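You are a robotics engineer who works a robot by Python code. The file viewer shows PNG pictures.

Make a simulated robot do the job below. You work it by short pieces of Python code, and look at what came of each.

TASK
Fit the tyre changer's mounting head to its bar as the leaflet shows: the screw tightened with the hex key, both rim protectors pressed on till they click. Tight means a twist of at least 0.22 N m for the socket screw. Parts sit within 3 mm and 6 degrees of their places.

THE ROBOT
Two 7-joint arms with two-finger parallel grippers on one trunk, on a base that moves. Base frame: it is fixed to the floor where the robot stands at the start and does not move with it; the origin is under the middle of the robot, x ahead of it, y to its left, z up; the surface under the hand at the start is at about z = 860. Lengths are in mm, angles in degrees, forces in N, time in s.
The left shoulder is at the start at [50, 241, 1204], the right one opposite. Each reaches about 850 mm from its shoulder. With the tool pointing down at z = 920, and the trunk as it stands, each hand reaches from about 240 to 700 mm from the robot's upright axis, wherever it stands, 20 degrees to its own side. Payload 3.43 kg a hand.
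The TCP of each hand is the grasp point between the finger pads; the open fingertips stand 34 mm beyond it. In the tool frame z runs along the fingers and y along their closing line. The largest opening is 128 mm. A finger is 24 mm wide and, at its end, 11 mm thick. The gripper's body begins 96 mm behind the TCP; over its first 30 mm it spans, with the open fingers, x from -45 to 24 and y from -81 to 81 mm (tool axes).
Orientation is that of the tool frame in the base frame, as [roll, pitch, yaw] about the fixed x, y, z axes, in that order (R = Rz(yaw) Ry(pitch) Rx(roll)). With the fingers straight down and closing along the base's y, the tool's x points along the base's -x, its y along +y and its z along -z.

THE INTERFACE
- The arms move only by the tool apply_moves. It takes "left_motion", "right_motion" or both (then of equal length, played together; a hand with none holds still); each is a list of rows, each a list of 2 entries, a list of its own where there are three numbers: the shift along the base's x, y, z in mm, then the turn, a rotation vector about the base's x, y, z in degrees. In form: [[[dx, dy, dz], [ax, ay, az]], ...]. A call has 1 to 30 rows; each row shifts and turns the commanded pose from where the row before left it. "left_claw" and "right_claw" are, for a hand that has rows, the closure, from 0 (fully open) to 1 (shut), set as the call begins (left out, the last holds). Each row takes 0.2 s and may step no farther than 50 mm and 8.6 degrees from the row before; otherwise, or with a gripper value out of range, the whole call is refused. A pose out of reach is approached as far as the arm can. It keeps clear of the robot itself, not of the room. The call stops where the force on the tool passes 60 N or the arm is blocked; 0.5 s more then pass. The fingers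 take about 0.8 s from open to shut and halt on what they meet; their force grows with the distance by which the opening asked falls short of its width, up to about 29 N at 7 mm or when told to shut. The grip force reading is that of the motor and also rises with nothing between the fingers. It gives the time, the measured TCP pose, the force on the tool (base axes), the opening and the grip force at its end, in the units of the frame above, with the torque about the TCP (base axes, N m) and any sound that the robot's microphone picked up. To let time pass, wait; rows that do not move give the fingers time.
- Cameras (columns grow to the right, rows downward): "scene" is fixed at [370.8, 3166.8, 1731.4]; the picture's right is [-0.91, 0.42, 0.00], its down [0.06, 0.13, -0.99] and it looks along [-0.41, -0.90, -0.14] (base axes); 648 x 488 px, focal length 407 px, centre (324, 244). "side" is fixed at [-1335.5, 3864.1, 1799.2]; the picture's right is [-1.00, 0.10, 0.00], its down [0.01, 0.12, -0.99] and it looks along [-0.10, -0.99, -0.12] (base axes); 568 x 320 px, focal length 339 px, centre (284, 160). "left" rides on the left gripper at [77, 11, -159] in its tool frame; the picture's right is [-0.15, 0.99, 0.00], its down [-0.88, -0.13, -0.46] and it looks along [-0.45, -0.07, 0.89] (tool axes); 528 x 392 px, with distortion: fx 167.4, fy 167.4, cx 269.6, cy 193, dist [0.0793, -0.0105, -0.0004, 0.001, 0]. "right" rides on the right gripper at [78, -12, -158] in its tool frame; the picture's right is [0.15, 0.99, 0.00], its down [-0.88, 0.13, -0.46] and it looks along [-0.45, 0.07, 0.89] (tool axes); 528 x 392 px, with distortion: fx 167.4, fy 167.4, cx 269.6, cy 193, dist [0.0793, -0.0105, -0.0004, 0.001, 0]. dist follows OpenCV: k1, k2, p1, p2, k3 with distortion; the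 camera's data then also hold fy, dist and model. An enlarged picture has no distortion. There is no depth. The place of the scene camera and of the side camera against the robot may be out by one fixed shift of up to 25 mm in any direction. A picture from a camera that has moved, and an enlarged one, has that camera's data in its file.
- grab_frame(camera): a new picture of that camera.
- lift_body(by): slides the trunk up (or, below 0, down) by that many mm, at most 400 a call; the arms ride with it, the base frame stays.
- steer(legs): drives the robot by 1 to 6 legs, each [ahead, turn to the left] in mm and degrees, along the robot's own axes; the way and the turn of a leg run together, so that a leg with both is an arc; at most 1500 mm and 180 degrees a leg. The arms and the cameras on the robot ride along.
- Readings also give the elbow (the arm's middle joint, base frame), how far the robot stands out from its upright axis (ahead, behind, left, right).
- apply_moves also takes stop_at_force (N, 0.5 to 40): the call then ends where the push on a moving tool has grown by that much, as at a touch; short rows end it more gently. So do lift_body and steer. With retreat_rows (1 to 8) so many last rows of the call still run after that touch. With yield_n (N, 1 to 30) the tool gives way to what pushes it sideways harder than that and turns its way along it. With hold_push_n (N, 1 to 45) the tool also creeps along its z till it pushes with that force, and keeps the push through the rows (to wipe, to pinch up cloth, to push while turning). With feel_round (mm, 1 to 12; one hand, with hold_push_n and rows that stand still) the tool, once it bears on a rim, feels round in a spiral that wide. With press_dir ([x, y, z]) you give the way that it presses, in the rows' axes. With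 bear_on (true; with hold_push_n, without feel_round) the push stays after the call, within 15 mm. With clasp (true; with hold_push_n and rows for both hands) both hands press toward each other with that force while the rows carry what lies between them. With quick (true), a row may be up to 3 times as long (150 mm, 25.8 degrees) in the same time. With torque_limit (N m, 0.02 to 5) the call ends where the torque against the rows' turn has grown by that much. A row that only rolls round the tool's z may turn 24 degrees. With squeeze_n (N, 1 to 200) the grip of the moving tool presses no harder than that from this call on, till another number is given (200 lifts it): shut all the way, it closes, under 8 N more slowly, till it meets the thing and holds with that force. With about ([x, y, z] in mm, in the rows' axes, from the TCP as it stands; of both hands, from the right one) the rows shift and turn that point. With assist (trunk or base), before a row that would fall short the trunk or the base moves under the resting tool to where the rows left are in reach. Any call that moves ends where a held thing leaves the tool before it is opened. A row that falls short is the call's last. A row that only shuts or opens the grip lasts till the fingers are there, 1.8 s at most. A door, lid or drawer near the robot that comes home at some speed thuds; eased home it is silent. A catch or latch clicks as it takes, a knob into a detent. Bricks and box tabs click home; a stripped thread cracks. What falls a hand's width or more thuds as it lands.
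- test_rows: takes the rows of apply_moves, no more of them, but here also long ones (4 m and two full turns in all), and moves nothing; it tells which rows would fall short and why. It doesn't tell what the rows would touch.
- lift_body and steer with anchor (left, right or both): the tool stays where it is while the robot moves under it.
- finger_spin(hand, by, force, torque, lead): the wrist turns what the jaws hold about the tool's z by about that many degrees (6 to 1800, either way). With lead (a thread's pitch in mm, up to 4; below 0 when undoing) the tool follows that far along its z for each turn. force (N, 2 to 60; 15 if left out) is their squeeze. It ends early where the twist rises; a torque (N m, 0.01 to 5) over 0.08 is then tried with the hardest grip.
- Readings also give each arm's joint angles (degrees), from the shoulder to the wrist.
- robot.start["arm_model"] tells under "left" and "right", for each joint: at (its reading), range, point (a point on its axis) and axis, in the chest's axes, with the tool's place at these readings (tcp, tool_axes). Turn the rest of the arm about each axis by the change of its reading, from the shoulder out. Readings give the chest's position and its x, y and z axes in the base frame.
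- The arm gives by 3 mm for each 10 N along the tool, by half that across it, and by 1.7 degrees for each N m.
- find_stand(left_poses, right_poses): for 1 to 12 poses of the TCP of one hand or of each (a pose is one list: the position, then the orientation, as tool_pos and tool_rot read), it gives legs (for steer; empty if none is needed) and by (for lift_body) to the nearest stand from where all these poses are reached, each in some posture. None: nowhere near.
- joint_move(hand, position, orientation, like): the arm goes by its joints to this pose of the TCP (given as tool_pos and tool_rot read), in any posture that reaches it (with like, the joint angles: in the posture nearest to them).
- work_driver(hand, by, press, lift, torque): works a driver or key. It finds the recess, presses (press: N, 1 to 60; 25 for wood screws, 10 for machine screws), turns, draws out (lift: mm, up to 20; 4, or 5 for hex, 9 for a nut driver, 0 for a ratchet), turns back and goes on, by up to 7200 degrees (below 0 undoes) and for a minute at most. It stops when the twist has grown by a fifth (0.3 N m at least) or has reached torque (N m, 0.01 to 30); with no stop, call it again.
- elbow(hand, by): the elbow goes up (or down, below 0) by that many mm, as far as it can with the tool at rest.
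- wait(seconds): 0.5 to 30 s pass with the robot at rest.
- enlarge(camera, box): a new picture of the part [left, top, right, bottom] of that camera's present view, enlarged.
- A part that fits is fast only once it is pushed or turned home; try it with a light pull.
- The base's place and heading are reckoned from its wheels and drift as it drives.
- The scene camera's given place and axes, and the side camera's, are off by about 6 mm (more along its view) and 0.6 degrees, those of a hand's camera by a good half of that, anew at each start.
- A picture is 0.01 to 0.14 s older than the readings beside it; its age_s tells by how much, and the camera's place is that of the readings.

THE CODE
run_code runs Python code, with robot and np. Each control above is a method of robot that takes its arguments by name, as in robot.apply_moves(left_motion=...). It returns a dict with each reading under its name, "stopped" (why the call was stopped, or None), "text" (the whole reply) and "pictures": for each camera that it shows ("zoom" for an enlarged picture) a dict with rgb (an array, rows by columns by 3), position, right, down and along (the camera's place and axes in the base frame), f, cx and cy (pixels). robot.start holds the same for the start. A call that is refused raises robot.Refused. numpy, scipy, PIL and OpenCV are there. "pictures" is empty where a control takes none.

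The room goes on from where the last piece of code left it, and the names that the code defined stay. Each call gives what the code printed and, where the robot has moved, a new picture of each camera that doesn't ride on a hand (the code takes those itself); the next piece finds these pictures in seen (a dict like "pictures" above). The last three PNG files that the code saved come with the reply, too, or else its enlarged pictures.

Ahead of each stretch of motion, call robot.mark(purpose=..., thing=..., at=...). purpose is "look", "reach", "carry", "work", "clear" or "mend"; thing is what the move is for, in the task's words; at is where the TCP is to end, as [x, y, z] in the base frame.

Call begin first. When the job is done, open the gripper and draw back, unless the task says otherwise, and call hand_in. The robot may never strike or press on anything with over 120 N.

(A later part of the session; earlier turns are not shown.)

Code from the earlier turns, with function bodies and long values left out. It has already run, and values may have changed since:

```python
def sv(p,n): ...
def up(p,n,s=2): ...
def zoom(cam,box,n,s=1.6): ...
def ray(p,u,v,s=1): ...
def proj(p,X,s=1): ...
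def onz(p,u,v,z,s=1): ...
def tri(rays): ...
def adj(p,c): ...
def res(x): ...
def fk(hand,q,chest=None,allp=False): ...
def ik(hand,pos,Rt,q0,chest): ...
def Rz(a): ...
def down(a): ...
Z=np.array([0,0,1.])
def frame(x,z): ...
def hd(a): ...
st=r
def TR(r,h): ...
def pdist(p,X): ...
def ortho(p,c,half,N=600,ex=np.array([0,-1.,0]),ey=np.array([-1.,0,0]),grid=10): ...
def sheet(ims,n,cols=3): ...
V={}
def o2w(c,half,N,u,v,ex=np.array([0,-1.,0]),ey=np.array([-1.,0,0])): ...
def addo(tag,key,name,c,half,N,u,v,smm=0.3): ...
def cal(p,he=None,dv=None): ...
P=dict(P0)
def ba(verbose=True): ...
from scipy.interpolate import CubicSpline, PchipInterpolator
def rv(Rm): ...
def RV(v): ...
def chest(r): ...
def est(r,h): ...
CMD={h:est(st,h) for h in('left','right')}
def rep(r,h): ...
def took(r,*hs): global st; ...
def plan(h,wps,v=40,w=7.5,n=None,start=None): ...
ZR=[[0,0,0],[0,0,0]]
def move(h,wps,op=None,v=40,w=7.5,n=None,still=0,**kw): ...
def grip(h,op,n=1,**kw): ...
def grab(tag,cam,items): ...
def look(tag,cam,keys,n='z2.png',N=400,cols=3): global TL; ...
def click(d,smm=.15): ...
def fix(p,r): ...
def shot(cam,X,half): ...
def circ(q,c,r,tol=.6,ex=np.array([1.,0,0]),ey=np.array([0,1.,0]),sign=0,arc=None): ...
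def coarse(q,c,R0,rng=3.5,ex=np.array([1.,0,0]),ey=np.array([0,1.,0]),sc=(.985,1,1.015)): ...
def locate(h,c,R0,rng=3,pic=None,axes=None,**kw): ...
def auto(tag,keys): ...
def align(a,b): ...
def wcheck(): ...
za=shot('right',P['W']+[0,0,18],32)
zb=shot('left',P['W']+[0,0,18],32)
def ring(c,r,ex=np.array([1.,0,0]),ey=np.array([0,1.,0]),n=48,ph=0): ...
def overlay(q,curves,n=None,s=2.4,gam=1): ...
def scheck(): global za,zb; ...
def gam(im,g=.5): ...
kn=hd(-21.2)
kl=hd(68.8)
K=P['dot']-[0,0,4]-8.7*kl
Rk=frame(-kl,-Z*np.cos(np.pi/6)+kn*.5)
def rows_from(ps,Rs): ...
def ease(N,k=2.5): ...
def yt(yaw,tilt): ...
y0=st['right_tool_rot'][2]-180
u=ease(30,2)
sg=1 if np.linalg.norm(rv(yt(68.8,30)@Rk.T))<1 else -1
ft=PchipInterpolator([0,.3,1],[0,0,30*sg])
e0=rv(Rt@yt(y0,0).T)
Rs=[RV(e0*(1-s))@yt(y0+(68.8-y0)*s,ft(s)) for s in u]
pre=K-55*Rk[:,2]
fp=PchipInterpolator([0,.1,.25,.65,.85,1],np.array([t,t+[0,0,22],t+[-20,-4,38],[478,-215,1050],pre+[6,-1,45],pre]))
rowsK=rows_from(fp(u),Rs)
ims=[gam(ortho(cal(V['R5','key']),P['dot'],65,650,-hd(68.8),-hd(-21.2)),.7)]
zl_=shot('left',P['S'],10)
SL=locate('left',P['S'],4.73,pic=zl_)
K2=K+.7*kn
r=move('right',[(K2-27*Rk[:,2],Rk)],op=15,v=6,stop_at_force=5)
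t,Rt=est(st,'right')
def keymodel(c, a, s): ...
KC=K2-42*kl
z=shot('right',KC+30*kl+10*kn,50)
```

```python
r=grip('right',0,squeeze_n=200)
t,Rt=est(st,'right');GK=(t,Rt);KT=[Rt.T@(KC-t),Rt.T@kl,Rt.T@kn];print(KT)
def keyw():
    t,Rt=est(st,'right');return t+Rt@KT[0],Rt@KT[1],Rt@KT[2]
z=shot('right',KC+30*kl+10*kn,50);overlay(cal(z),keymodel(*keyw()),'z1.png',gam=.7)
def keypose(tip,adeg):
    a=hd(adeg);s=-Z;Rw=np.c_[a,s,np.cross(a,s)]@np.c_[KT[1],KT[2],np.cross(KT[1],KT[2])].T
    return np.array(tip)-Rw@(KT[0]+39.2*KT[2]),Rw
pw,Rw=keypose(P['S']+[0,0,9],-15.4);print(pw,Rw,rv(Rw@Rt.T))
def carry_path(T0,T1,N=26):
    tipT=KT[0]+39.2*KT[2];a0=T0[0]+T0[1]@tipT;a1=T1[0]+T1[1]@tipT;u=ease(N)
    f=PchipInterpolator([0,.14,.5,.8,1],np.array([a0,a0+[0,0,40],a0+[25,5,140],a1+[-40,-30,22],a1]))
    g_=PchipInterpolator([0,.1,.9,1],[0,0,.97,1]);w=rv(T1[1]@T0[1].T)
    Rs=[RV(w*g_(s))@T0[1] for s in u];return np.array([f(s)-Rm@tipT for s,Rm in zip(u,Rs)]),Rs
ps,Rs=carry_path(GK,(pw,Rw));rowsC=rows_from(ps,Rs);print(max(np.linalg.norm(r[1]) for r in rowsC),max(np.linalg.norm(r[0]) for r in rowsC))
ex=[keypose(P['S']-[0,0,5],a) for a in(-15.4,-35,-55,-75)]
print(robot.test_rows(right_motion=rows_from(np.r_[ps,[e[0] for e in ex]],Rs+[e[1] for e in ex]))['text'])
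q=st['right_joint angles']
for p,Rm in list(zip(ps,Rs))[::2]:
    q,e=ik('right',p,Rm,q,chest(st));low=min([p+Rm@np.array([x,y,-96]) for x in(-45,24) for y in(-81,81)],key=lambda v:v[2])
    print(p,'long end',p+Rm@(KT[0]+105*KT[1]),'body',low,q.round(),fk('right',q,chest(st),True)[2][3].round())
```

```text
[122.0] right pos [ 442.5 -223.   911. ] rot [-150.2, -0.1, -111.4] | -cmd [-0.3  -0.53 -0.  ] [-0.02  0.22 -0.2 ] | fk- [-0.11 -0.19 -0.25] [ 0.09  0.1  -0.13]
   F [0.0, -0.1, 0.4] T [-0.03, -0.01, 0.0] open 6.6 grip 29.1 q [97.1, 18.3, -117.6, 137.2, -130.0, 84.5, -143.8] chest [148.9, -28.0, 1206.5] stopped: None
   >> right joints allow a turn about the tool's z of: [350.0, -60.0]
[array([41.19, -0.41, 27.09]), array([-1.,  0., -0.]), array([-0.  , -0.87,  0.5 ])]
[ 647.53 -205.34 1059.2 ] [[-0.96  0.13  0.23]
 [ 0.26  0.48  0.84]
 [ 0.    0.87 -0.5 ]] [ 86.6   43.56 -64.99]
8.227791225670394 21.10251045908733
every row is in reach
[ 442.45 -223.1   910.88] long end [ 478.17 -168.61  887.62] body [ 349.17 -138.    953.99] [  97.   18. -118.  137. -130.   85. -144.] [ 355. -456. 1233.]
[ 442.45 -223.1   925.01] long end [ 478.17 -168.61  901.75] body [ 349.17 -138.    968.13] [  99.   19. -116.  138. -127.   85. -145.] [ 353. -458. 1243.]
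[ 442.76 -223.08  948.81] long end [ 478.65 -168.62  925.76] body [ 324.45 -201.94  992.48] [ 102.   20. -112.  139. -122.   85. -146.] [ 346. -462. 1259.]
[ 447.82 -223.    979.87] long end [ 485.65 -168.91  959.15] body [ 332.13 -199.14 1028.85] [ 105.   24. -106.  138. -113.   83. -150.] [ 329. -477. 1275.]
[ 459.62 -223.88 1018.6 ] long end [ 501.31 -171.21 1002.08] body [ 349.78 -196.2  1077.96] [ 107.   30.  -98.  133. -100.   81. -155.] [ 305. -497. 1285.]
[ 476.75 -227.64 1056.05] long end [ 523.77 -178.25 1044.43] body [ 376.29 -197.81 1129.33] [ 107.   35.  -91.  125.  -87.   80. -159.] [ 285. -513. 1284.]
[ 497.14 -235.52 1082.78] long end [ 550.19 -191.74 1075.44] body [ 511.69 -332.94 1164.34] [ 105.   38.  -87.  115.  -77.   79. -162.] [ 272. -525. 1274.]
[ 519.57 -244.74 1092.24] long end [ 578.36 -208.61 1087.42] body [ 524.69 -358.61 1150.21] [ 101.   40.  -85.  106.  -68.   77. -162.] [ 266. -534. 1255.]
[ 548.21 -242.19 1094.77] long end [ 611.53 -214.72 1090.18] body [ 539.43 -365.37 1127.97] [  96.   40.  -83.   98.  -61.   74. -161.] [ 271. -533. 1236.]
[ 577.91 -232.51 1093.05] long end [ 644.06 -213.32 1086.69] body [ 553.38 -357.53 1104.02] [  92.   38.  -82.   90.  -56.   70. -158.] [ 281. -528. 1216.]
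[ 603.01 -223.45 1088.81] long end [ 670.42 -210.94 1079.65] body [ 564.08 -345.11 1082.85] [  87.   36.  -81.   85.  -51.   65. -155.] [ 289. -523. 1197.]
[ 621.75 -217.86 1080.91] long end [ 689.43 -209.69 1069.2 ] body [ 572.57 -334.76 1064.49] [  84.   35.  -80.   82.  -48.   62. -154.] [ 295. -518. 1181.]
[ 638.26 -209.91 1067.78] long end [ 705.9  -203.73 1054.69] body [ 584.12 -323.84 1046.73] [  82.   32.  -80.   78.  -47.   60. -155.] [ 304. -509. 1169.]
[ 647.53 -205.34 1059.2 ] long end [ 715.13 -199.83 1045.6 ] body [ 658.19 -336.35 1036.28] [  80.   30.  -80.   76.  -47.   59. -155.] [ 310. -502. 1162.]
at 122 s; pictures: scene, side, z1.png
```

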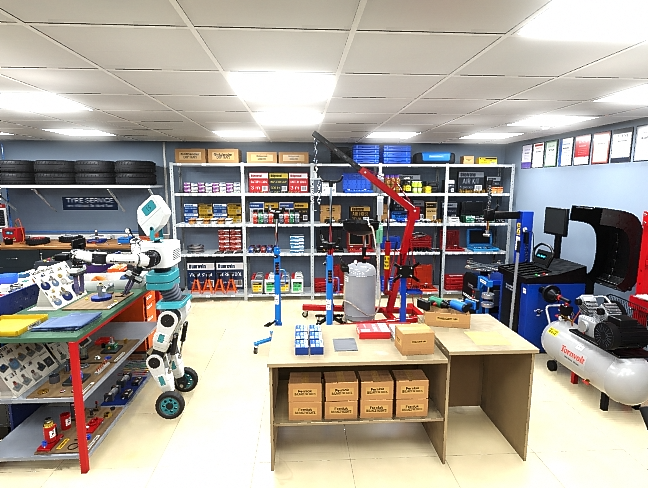

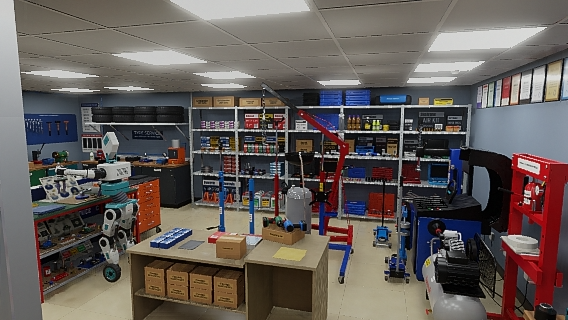

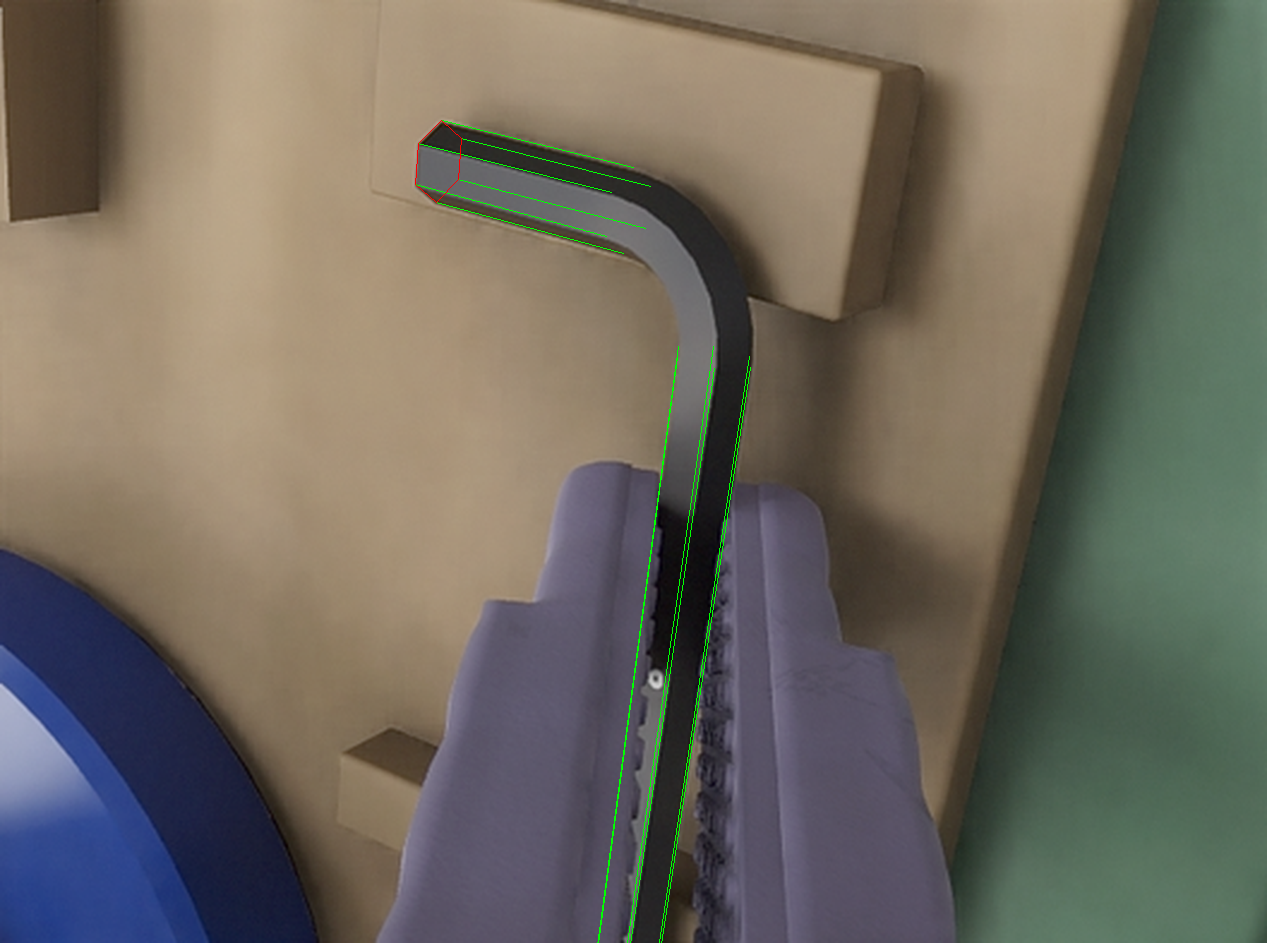

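```python
robot.mark(purpose='carry',thing='hex key',at=(pw-[0,0,14]).tolist())
r=robot.apply_moves(right_motion=rowsC+[ZR]*3);CMD['right']=(pw,Rw);took(r,'right');F0=np.array(r['right_contact_force']);M0=np.array(r['right_torque'])
def kcheck(half=26,dz=18):
    global za,zb
    c,a,s=keyw();print('tip',c+39.2*s,'s',s,'a',np.degrees(np.arctan2(a[1],a[0])))
    za=shot('right',P['S']+[0,0,dz],half);zb=shot('left',P['S']+[0,0,dz],half)
    cv=keymodel(c,a,s)+[(ring(P['S'],4.73),'cyan')]
    overlay(cal(za),cv,'z1.png',gam=.6);overlay(cal(zb),cv,'z2.png',gam=.6)
kcheck(32,20)
print(locate('right',P['S'],4.73,rng=2),locate('left',P['S'],4.73,rng=2))
up(shot('scene',P['S']+[0,0,20],80),'z3.png')
```

```text
[127.8] right pos [ 646.6 -204.8 1059.8] rot [119.7, -0.2, 164.7] | -cmd [-0.93  0.54  0.6 ] [ 0.02 -0.07  0.02] | fk- [ 1.39 -0.64  0.7 ] [-0.04 -0.06  0.01]
   F [0.5, -0.2, 0.4] T [-0.04, 0.04, -0.02] open 6.6 grip 28.8 q [80.9, 30.4, -80.2, 76.0, -46.4, 59.3, -155.6] chest [149.1, -28.3, 1205.0] stopped: None
   >> right joints allow a turn about the tool's z of: [360.0, -20.0]
tip [ 613.75 -171.75 1007.28] s [ 0. -0. -1.] a -15.372385885356456
(array([ 613.65, -170.85,  997.4 ]), array([ 613.39, -171.36,  997.85]), 4.746, 0.019, 114) (array([ 613.28, -172.94,  997.4 ]), array([ 613.32, -172.72,  997.56]), 4.734, 0.031, 105)
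at 128 s; pictures: scene, side, z1.png, z2.png, z3.png
```

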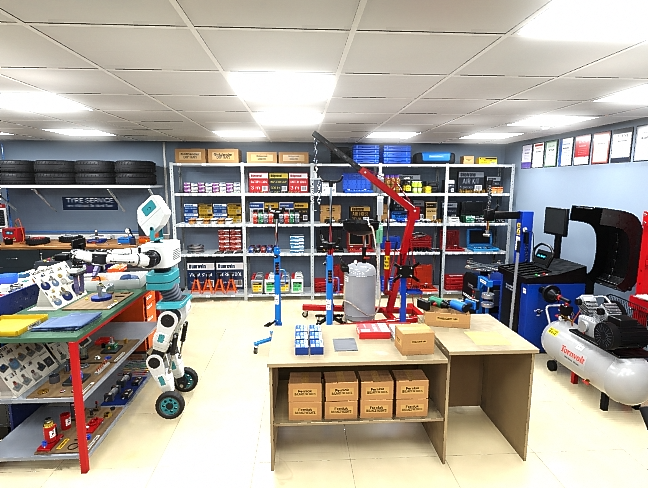

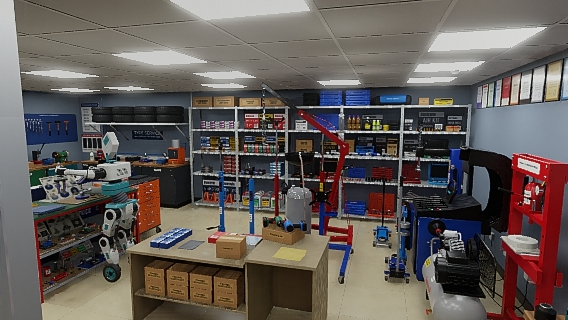

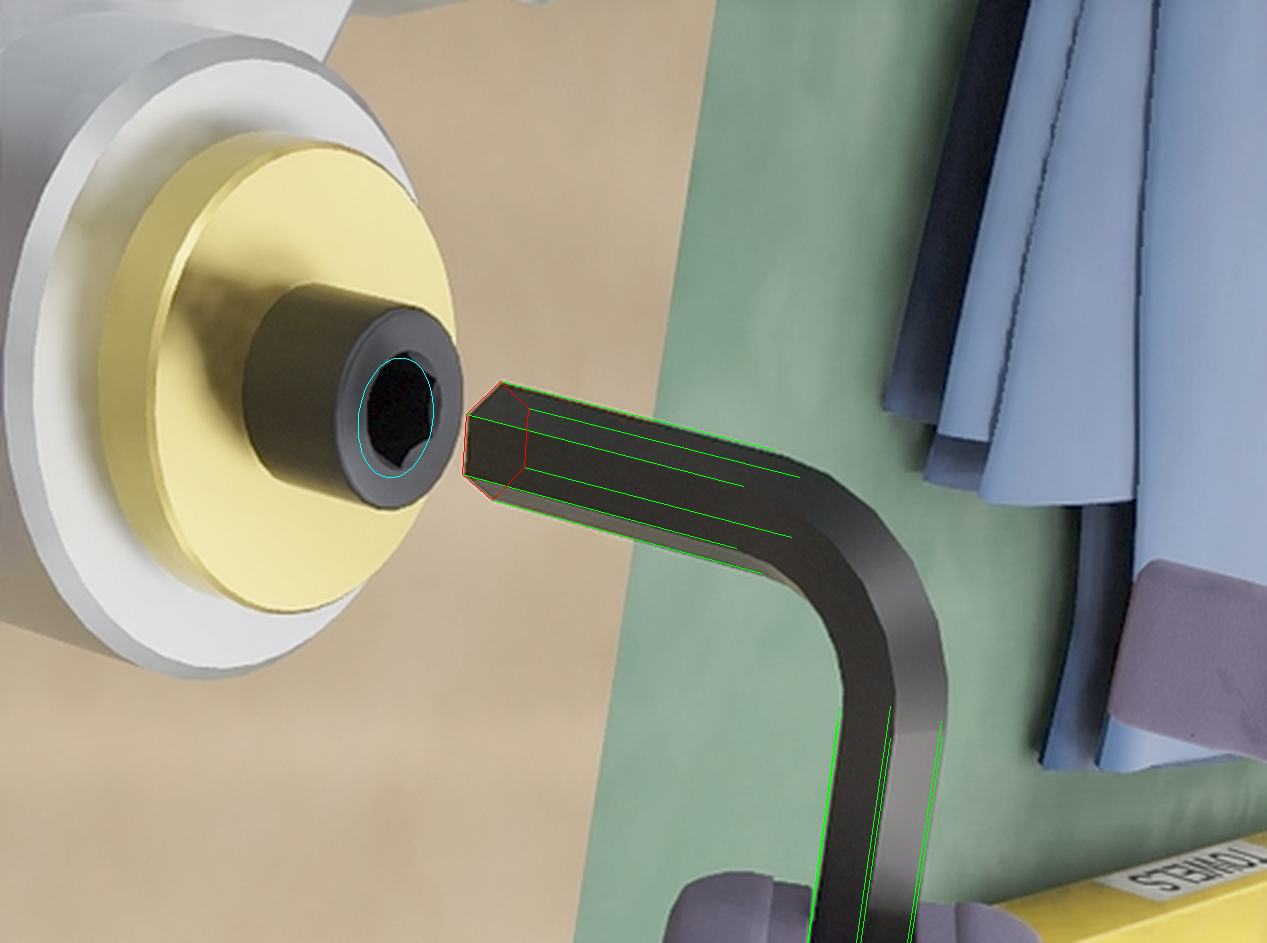

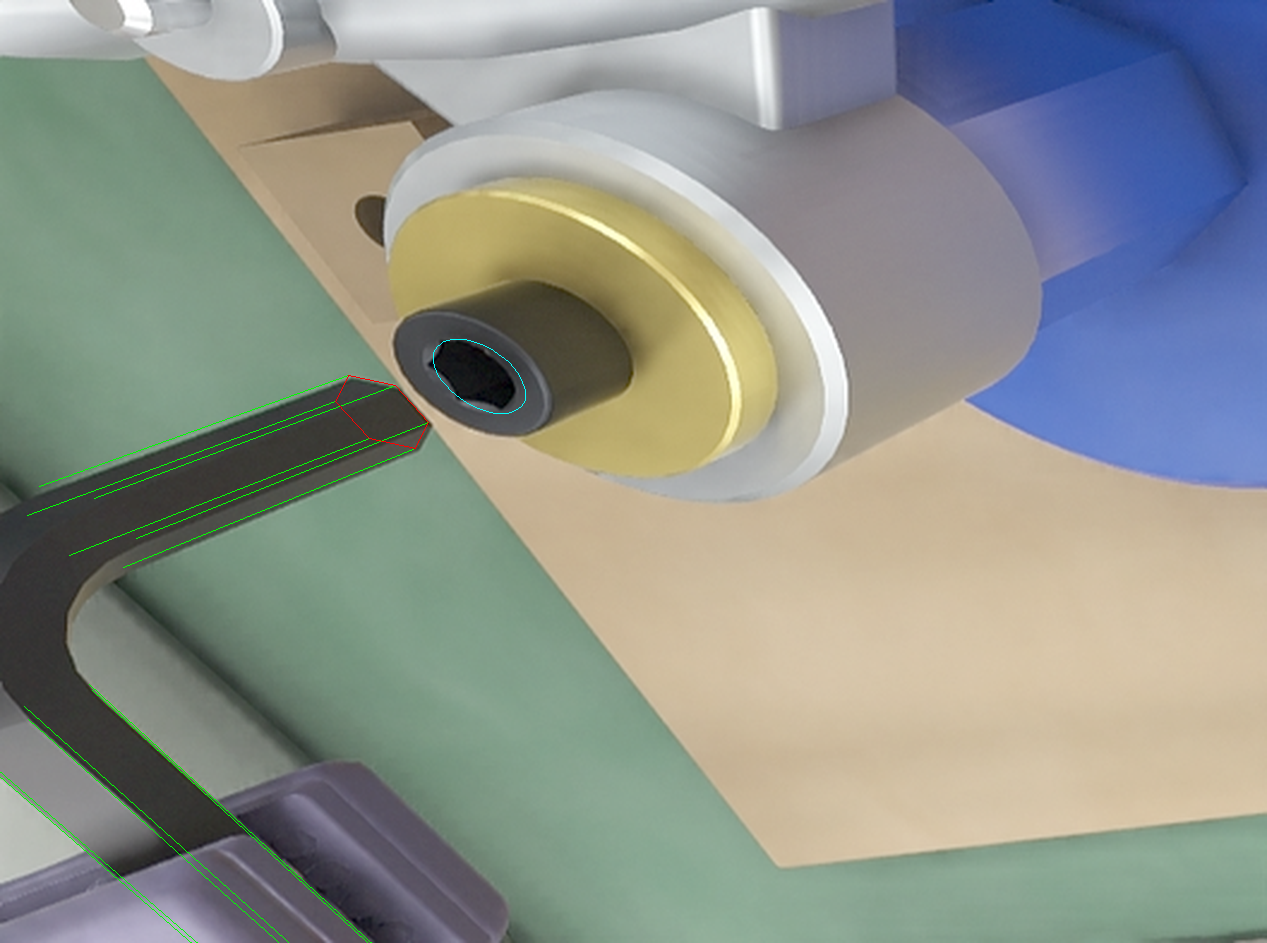

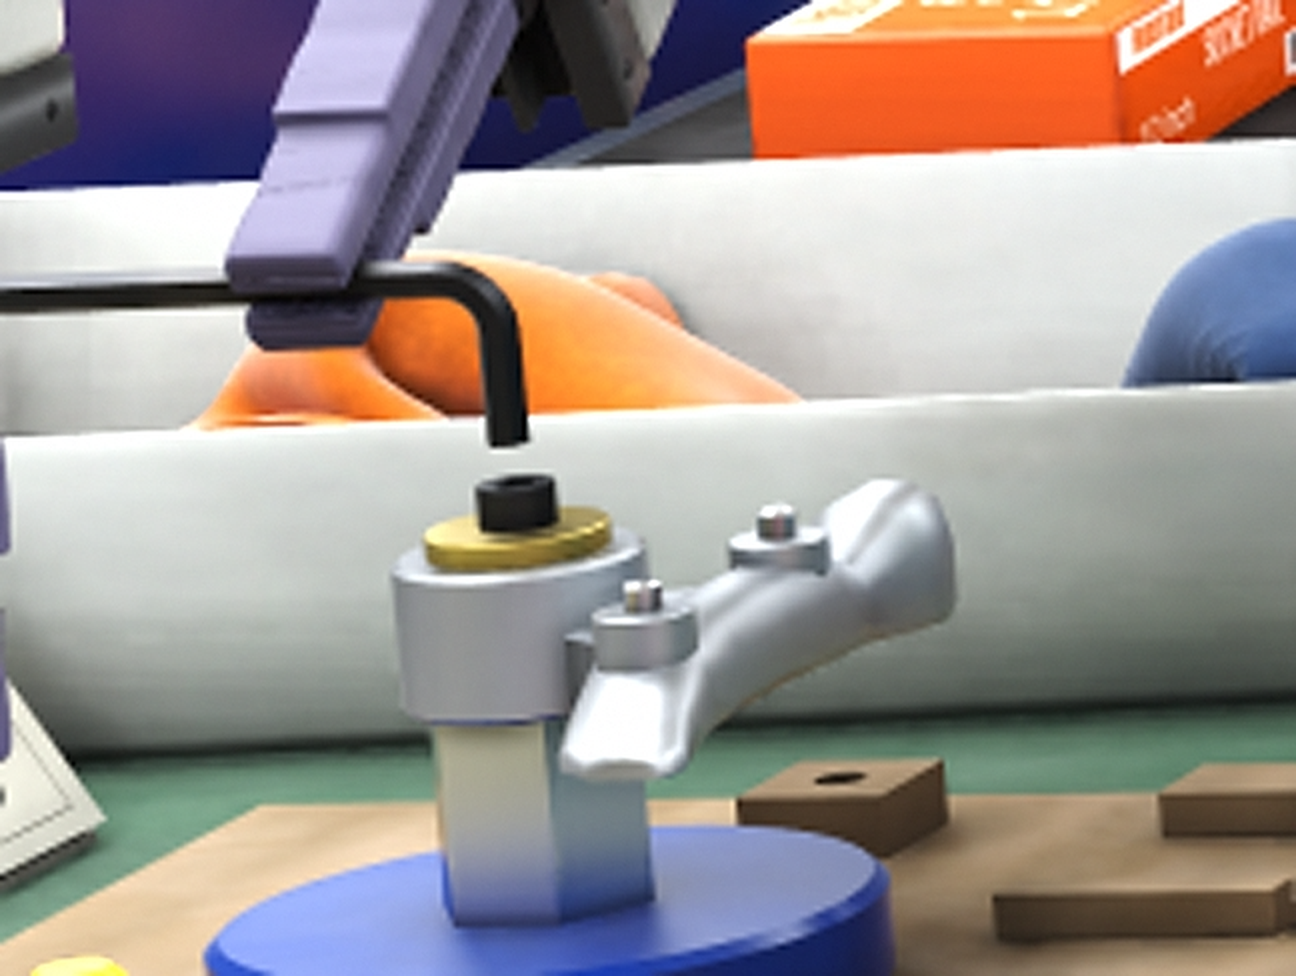

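```python
robot.mark(purpose='work',thing='socket screw',at=(pw-[0,0,14]).tolist())
t,Rt=est(st,'right');CMD['right']=(t,Rt);d=np.array([-.45,-.05,0])
r=move('right',[(t+d+[0,0,-5],None),(t+d+[0,0,-16],None)],v=1.5,stop_at_force=3)
kcheck(26,12)
```

```text
[131.5] right pos [ 646.9 -205.1 1044.5] rot [119.7, -0.3, 164.7] | -cmd [0.06 0.07 0.35] [ 0.05  0.13 -0.01] | fk- [0.68 0.11 0.46] [ 0.06 -0.05  0.01]
   F [-0.1, -0.5, 1.0] T [0.0, 0.04, 0.0] open 6.6 grip 29.4 q [80.2, 30.4, -82.0, 75.7, -45.2, 58.0, -157.7] chest [149.0, -28.3, 1204.7] stopped: stopped in row 14 (right hand): the force on the tool changed by as much as was asked; the commanded pose now lies on the row's line, as far along as the tool got
   >> right joints allow a turn about the tool's z of: [360.0, -20.0]
   >> stopped in row 14 (right hand): the force on the tool changed by as much as was asked; the commanded pose now lies on the row's line, as far along as the tool got
tip [ 613.59 -171.6   991.97] s [ 0.  0. -1.] a -15.372444022789077
at 131 s; pictures: scene, side, z1.png, z2.png
```

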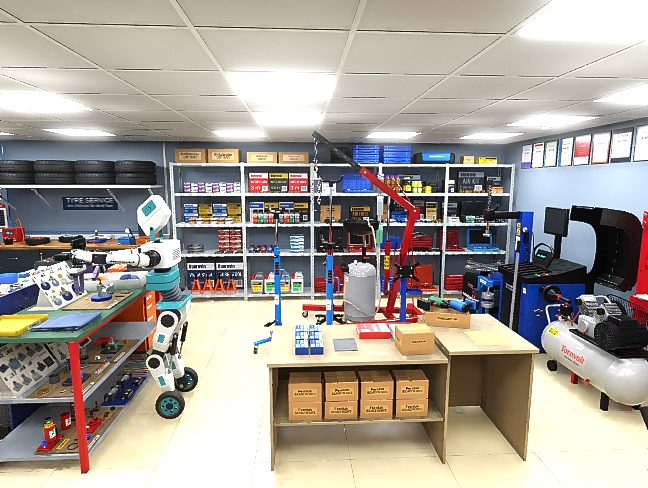

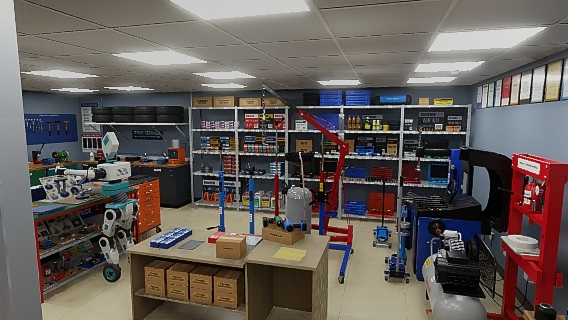

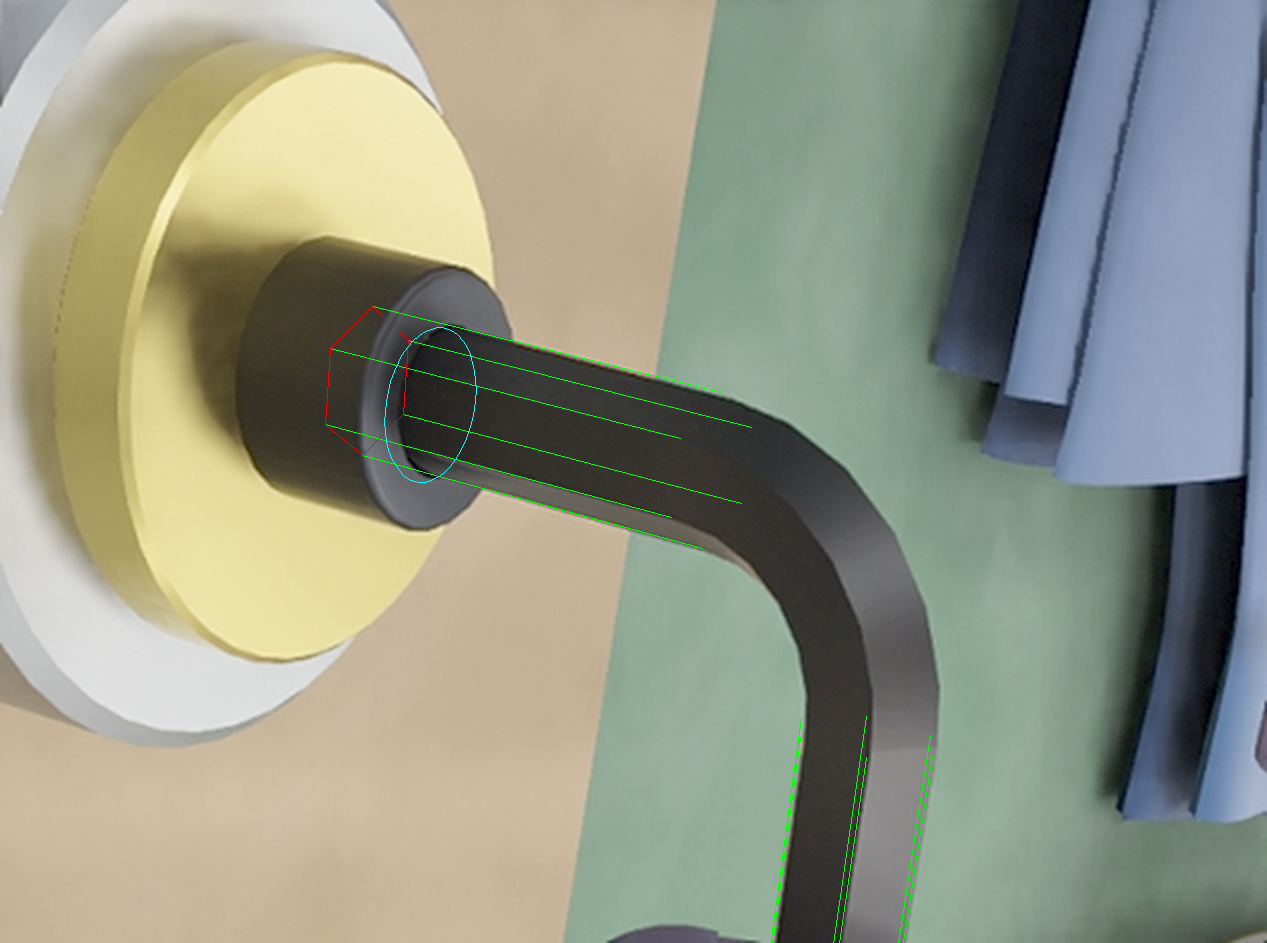

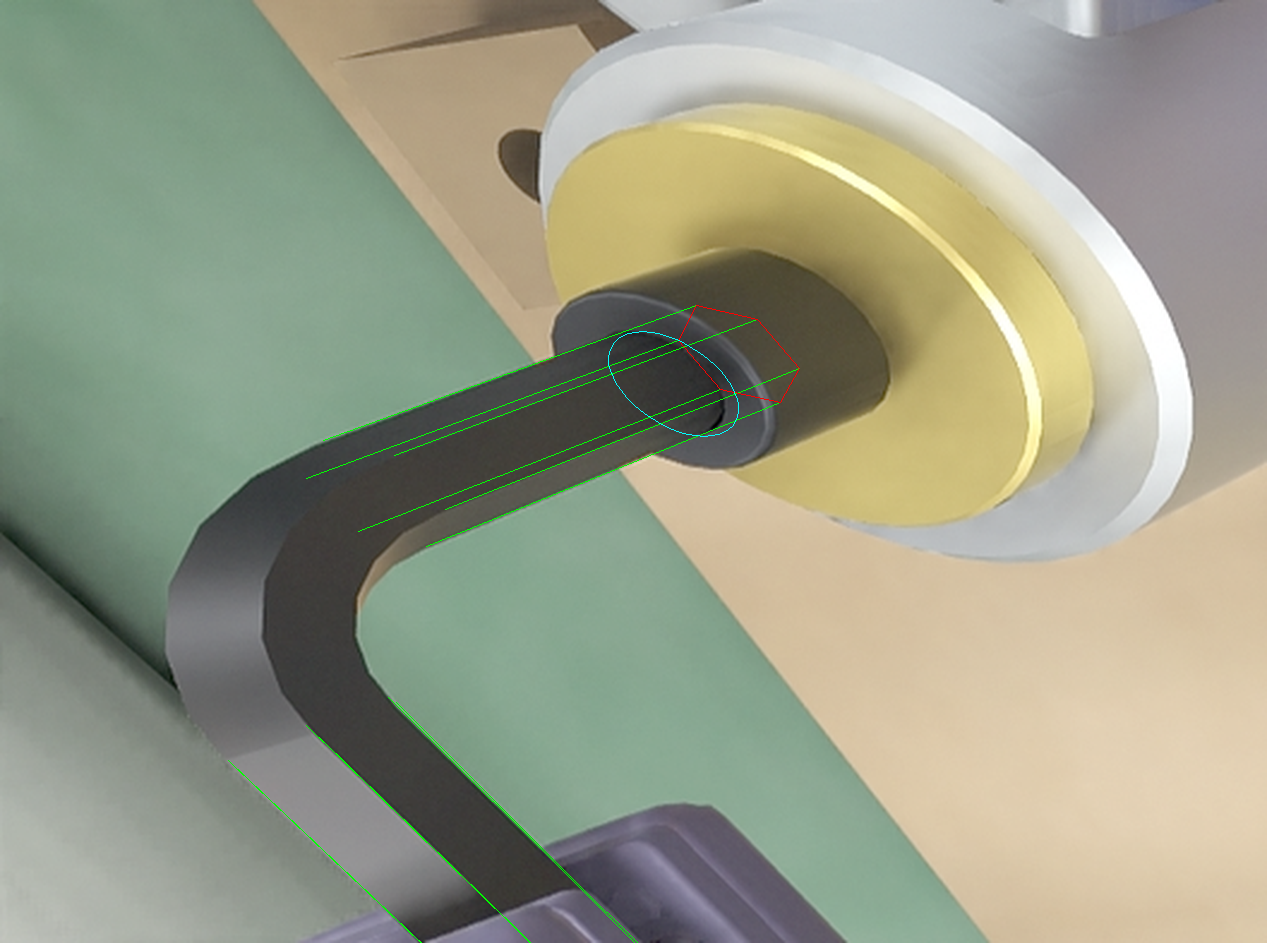

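```python
def twist(r):
    t,Rt=est(r,'right');tip=t+Rt@(KT[0]+39.2*KT[2]);F=np.array(r['right_contact_force']);M=np.array(r['right_torque'])
    return M+np.cross((t-tip)/1000,F)
def turn(deg,step,still=4,dz=0,**kw):
    t,Rt=est(st,'right');ab=Rt@(KT[0]+39.2*KT[2]);N=int(np.ceil(abs(deg)/step))
    r=robot.apply_moves(right_motion=[[[0,0,dz/N],[0,0,-deg/N]]]*N+[ZR]*still,about=ab.tolist(),**kw)
    CMD['right']=(t+ab-Rz(-deg)@ab,Rz(-deg)@Rt);took(r,'right');print('moment about the tip',twist(r));return r
r=turn(39,1.5,dz=-.3,torque_limit=.3)
kcheck(32,16)
print([locate('left',P[k],10)[0] for k in('B1','B2')])
```

```text
[137.7] right pos [ 629.4 -215.6 1044.7] rot [119.8, -0.4, 139.1] | -cmd [10.7   3.16 -0.03] [-0.01  0.18 13.39] | fk- [ 1.27 -0.79  0.82] [ 0.03 -0.06 -0.05]
   F [0.6, 0.4, 0.3] T [-0.14, -0.12, 0.15] open 6.7 grip 29.1 q [91.3, 43.6, -99.4, 104.6, -69.0, 23.2, -115.1] chest [149.2, -28.3, 1204.7] stopped: stopped in row 18 (right hand): the torque grew by the amount asked; the commanded pose is now the measured one
   >> right joints allow a turn about the tool's z of: [360.0, -60.0]
   >> stopped in row 18 (right hand): the torque grew by the amount asked; the commanded pose is now the measured one
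moment about the tip [-0.17 -0.09  0.18]
tip [ 614.04 -171.3   992.38] s [-0.  0. -1.] a -41.00280681657979
[array([ 585.46, -121.37,  976.14]), array([ 561.31, -184.43,  975.74])]
at 138 s; pictures: scene, side, z1.png, z2.png
```

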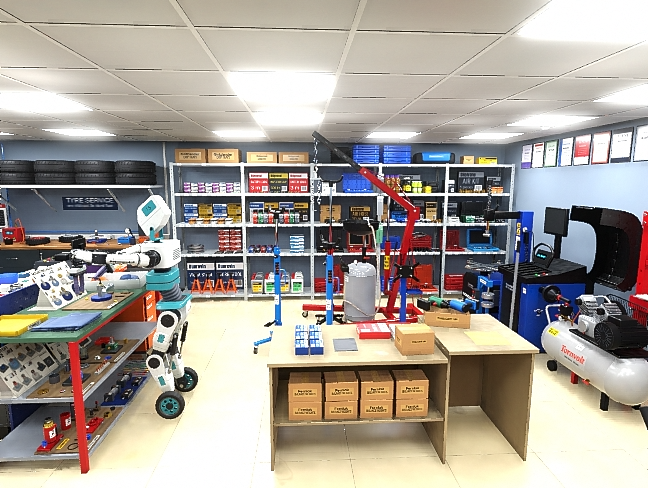

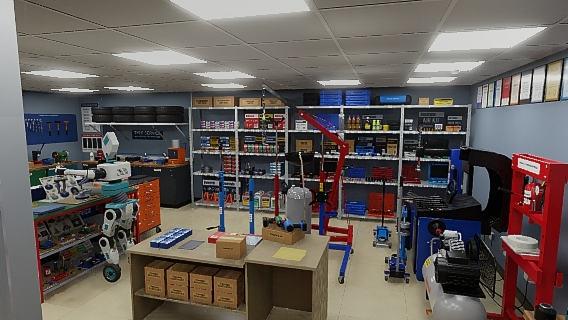

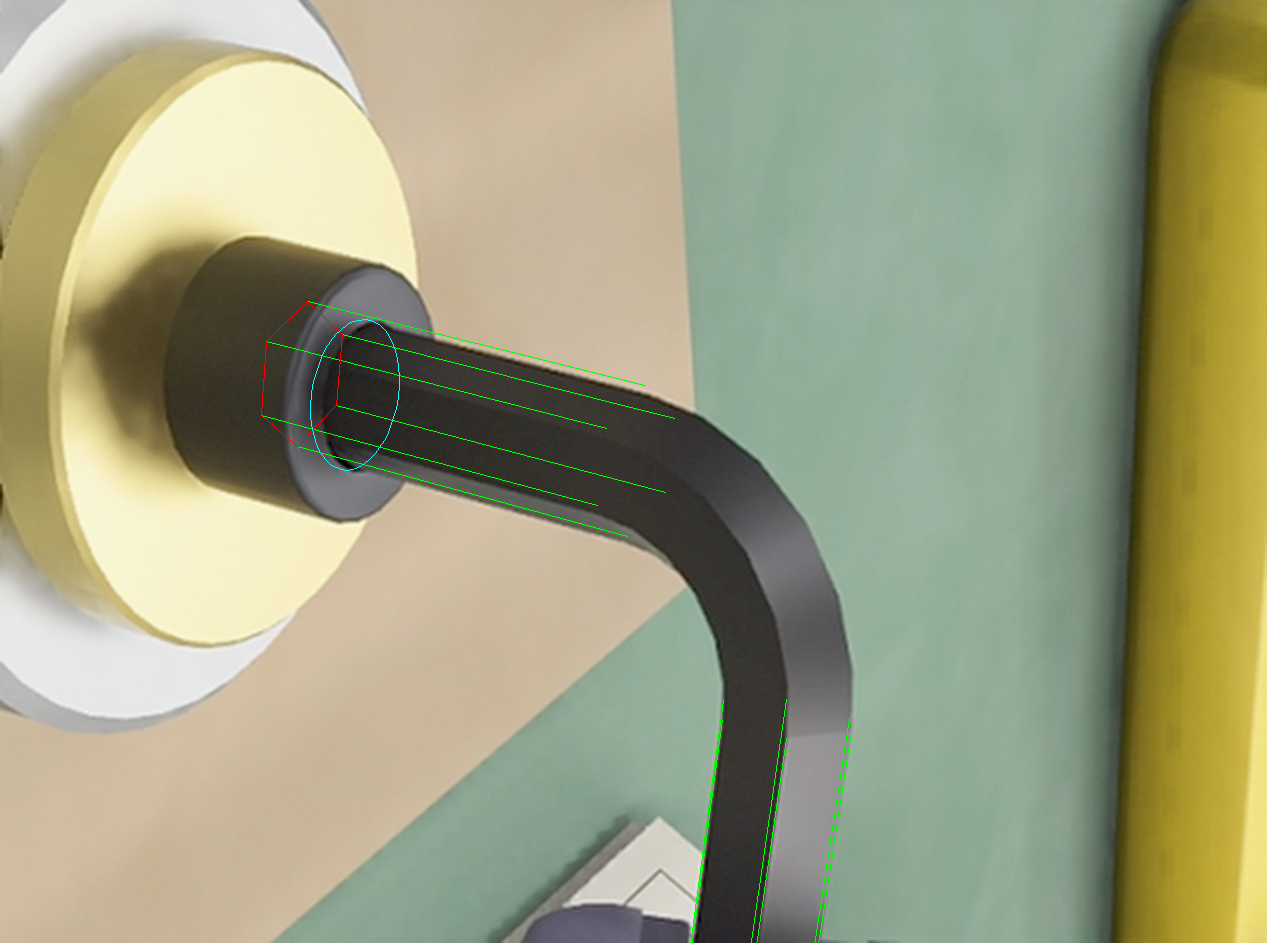

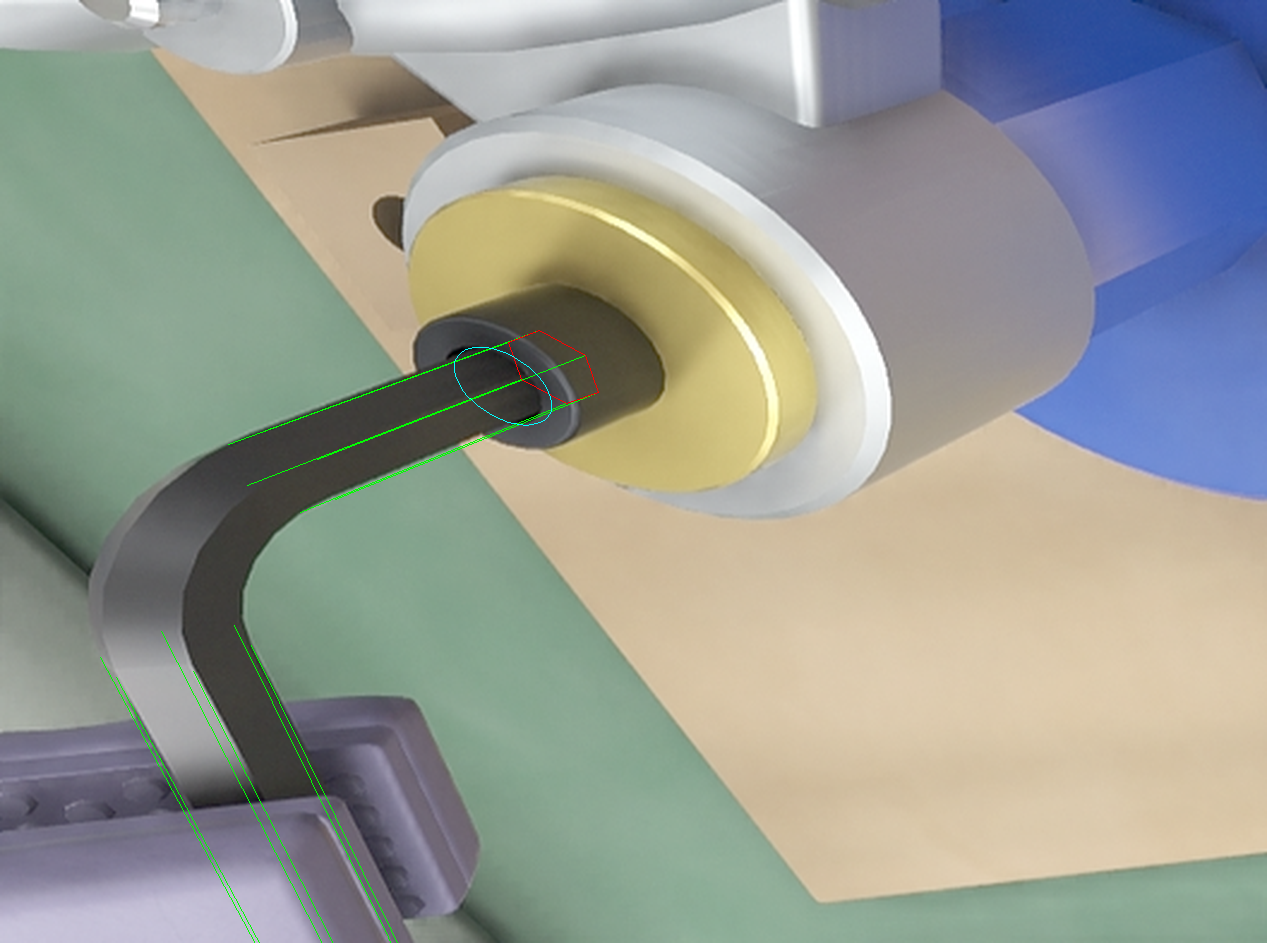

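```python
r=turn(4,1,still=5,torque_limit=.27)
kcheck(32,16)
print([locate('left',P[k],10)[0] for k in('B1','B2')])
```

```text
[139.9] right pos [ 627.5 -217.  1044.9] rot [119.6, 0.2, 135.2] | -cmd [ 0.62  0.   -0.21] [-0.3  -0.53  0.12] | fk- [-0.88  0.11  0.29] [ 0.1  -0.06 -0.06]
   F [3.3, 0.0, 0.3] T [-0.21, -0.22, 0.23] open 6.7 grip 29.1 q [97.7, 43.7, -107.7, 108.8, -80.5, 16.2, -99.3] chest [149.4, -28.3, 1204.7] stopped: None
   >> right joints allow a turn about the tool's z of: [360.0, -70.0]
moment about the tip [-0.22 -0.05  0.38]
tip [ 614.66 -171.49  992.  ] s [ 0.01 -0.   -1.  ] a -44.90772782270007
[array([ 585.59, -120.73,  976.14]), array([ 561.11, -184.39,  975.74])]
at 140 s; pictures: scene, side, z1.png, z2.png
```

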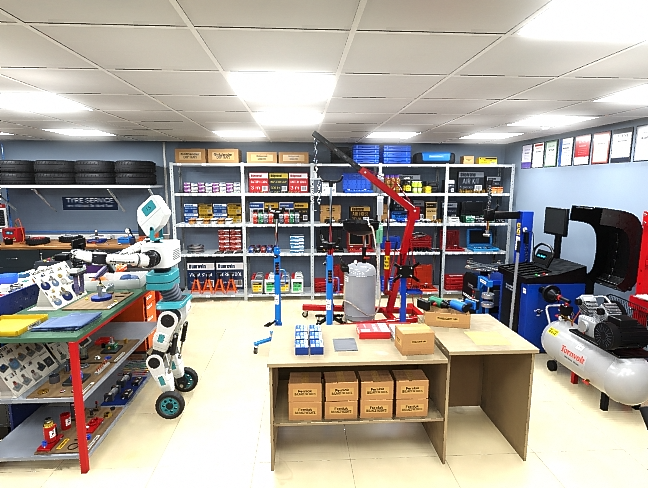

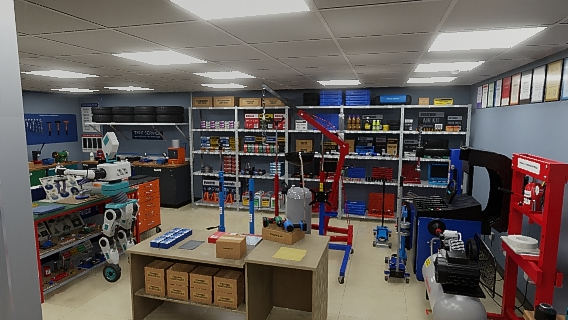

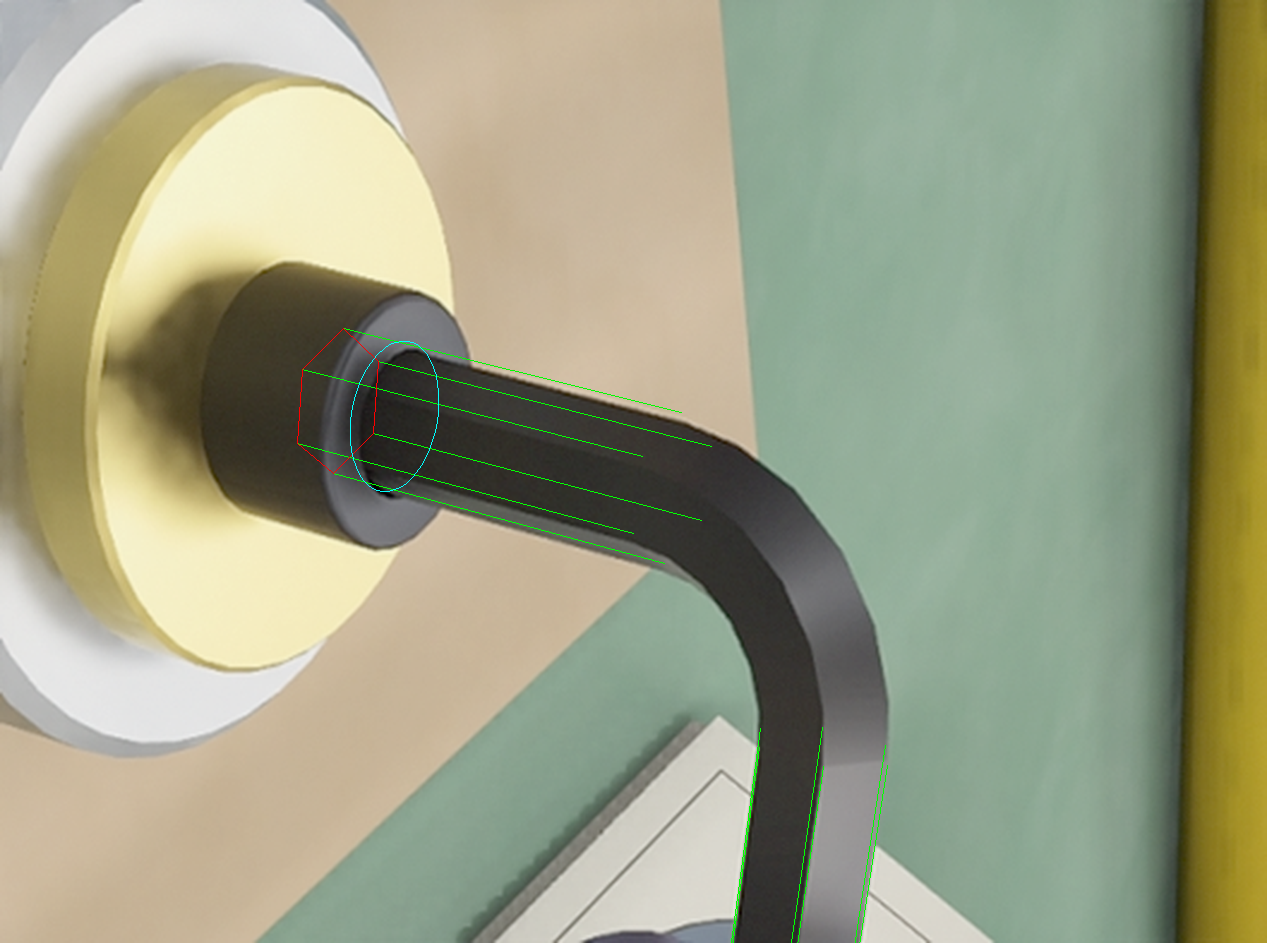

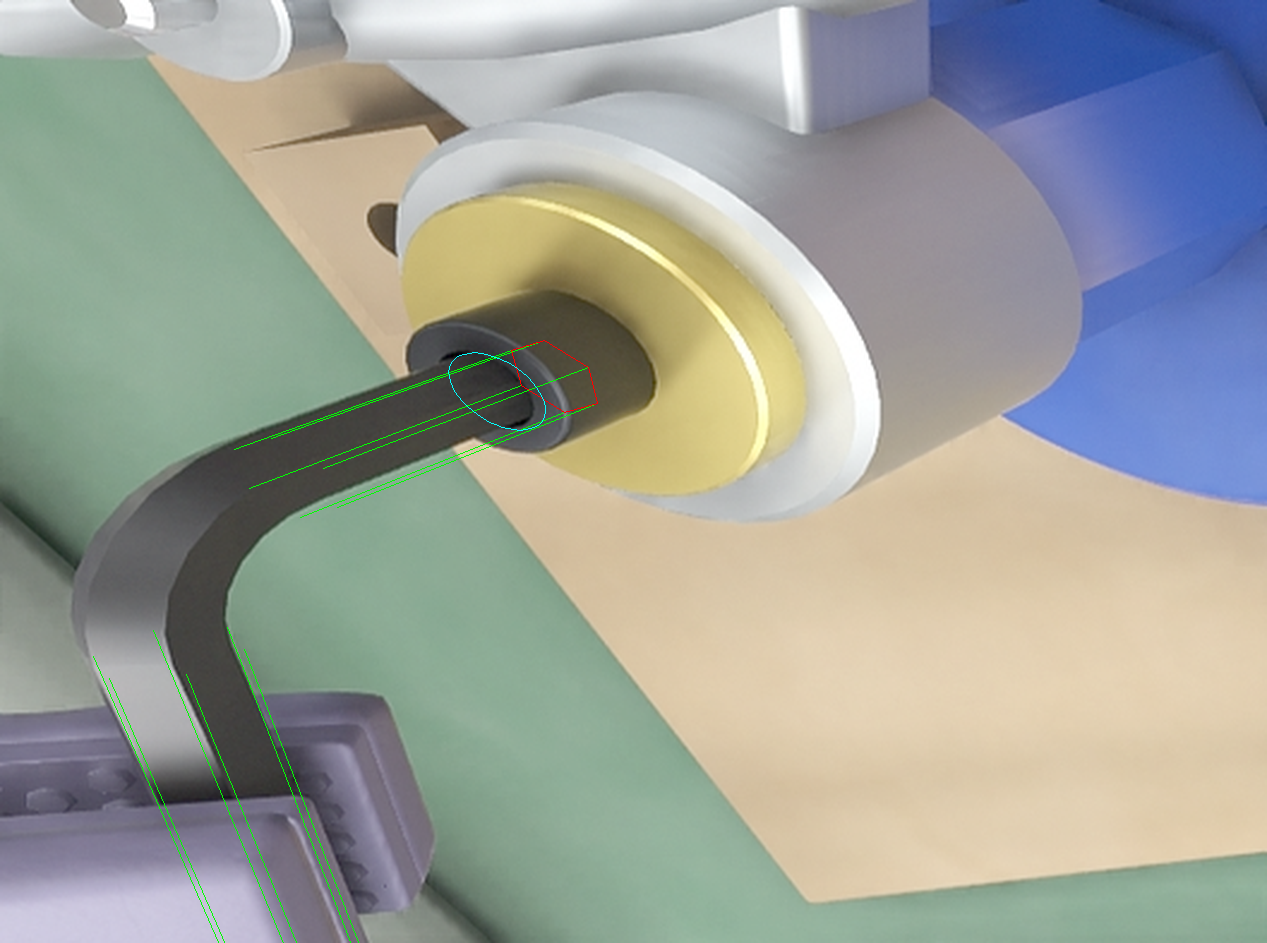

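```python
r=turn(-2.5,1.25,still=3)
```

```text
[141.0] right pos [ 628.  -216.3 1044.1] rot [119.7, -0.3, 137.0] | -cmd [-1.03  0.06 -0.95] [ 0.22  0.46 -0.67] | fk- [0.52 0.02 1.38] [-0.01 -0.12  0.02]
   F [1.1, -0.9, -3.0] T [-0.18, -0.1, -0.01] open 6.6 grip 28.9 q [94.3, 43.8, -103.3, 106.8, -74.0, 19.7, -107.9] chest [149.3, -28.5, 1204.7] stopped: None
   >> right joints allow a turn about the tool's z of: [360.0, -60.0]
moment about the tip [0.   0.   0.03]
at 141 s; pictures: scene, side
```

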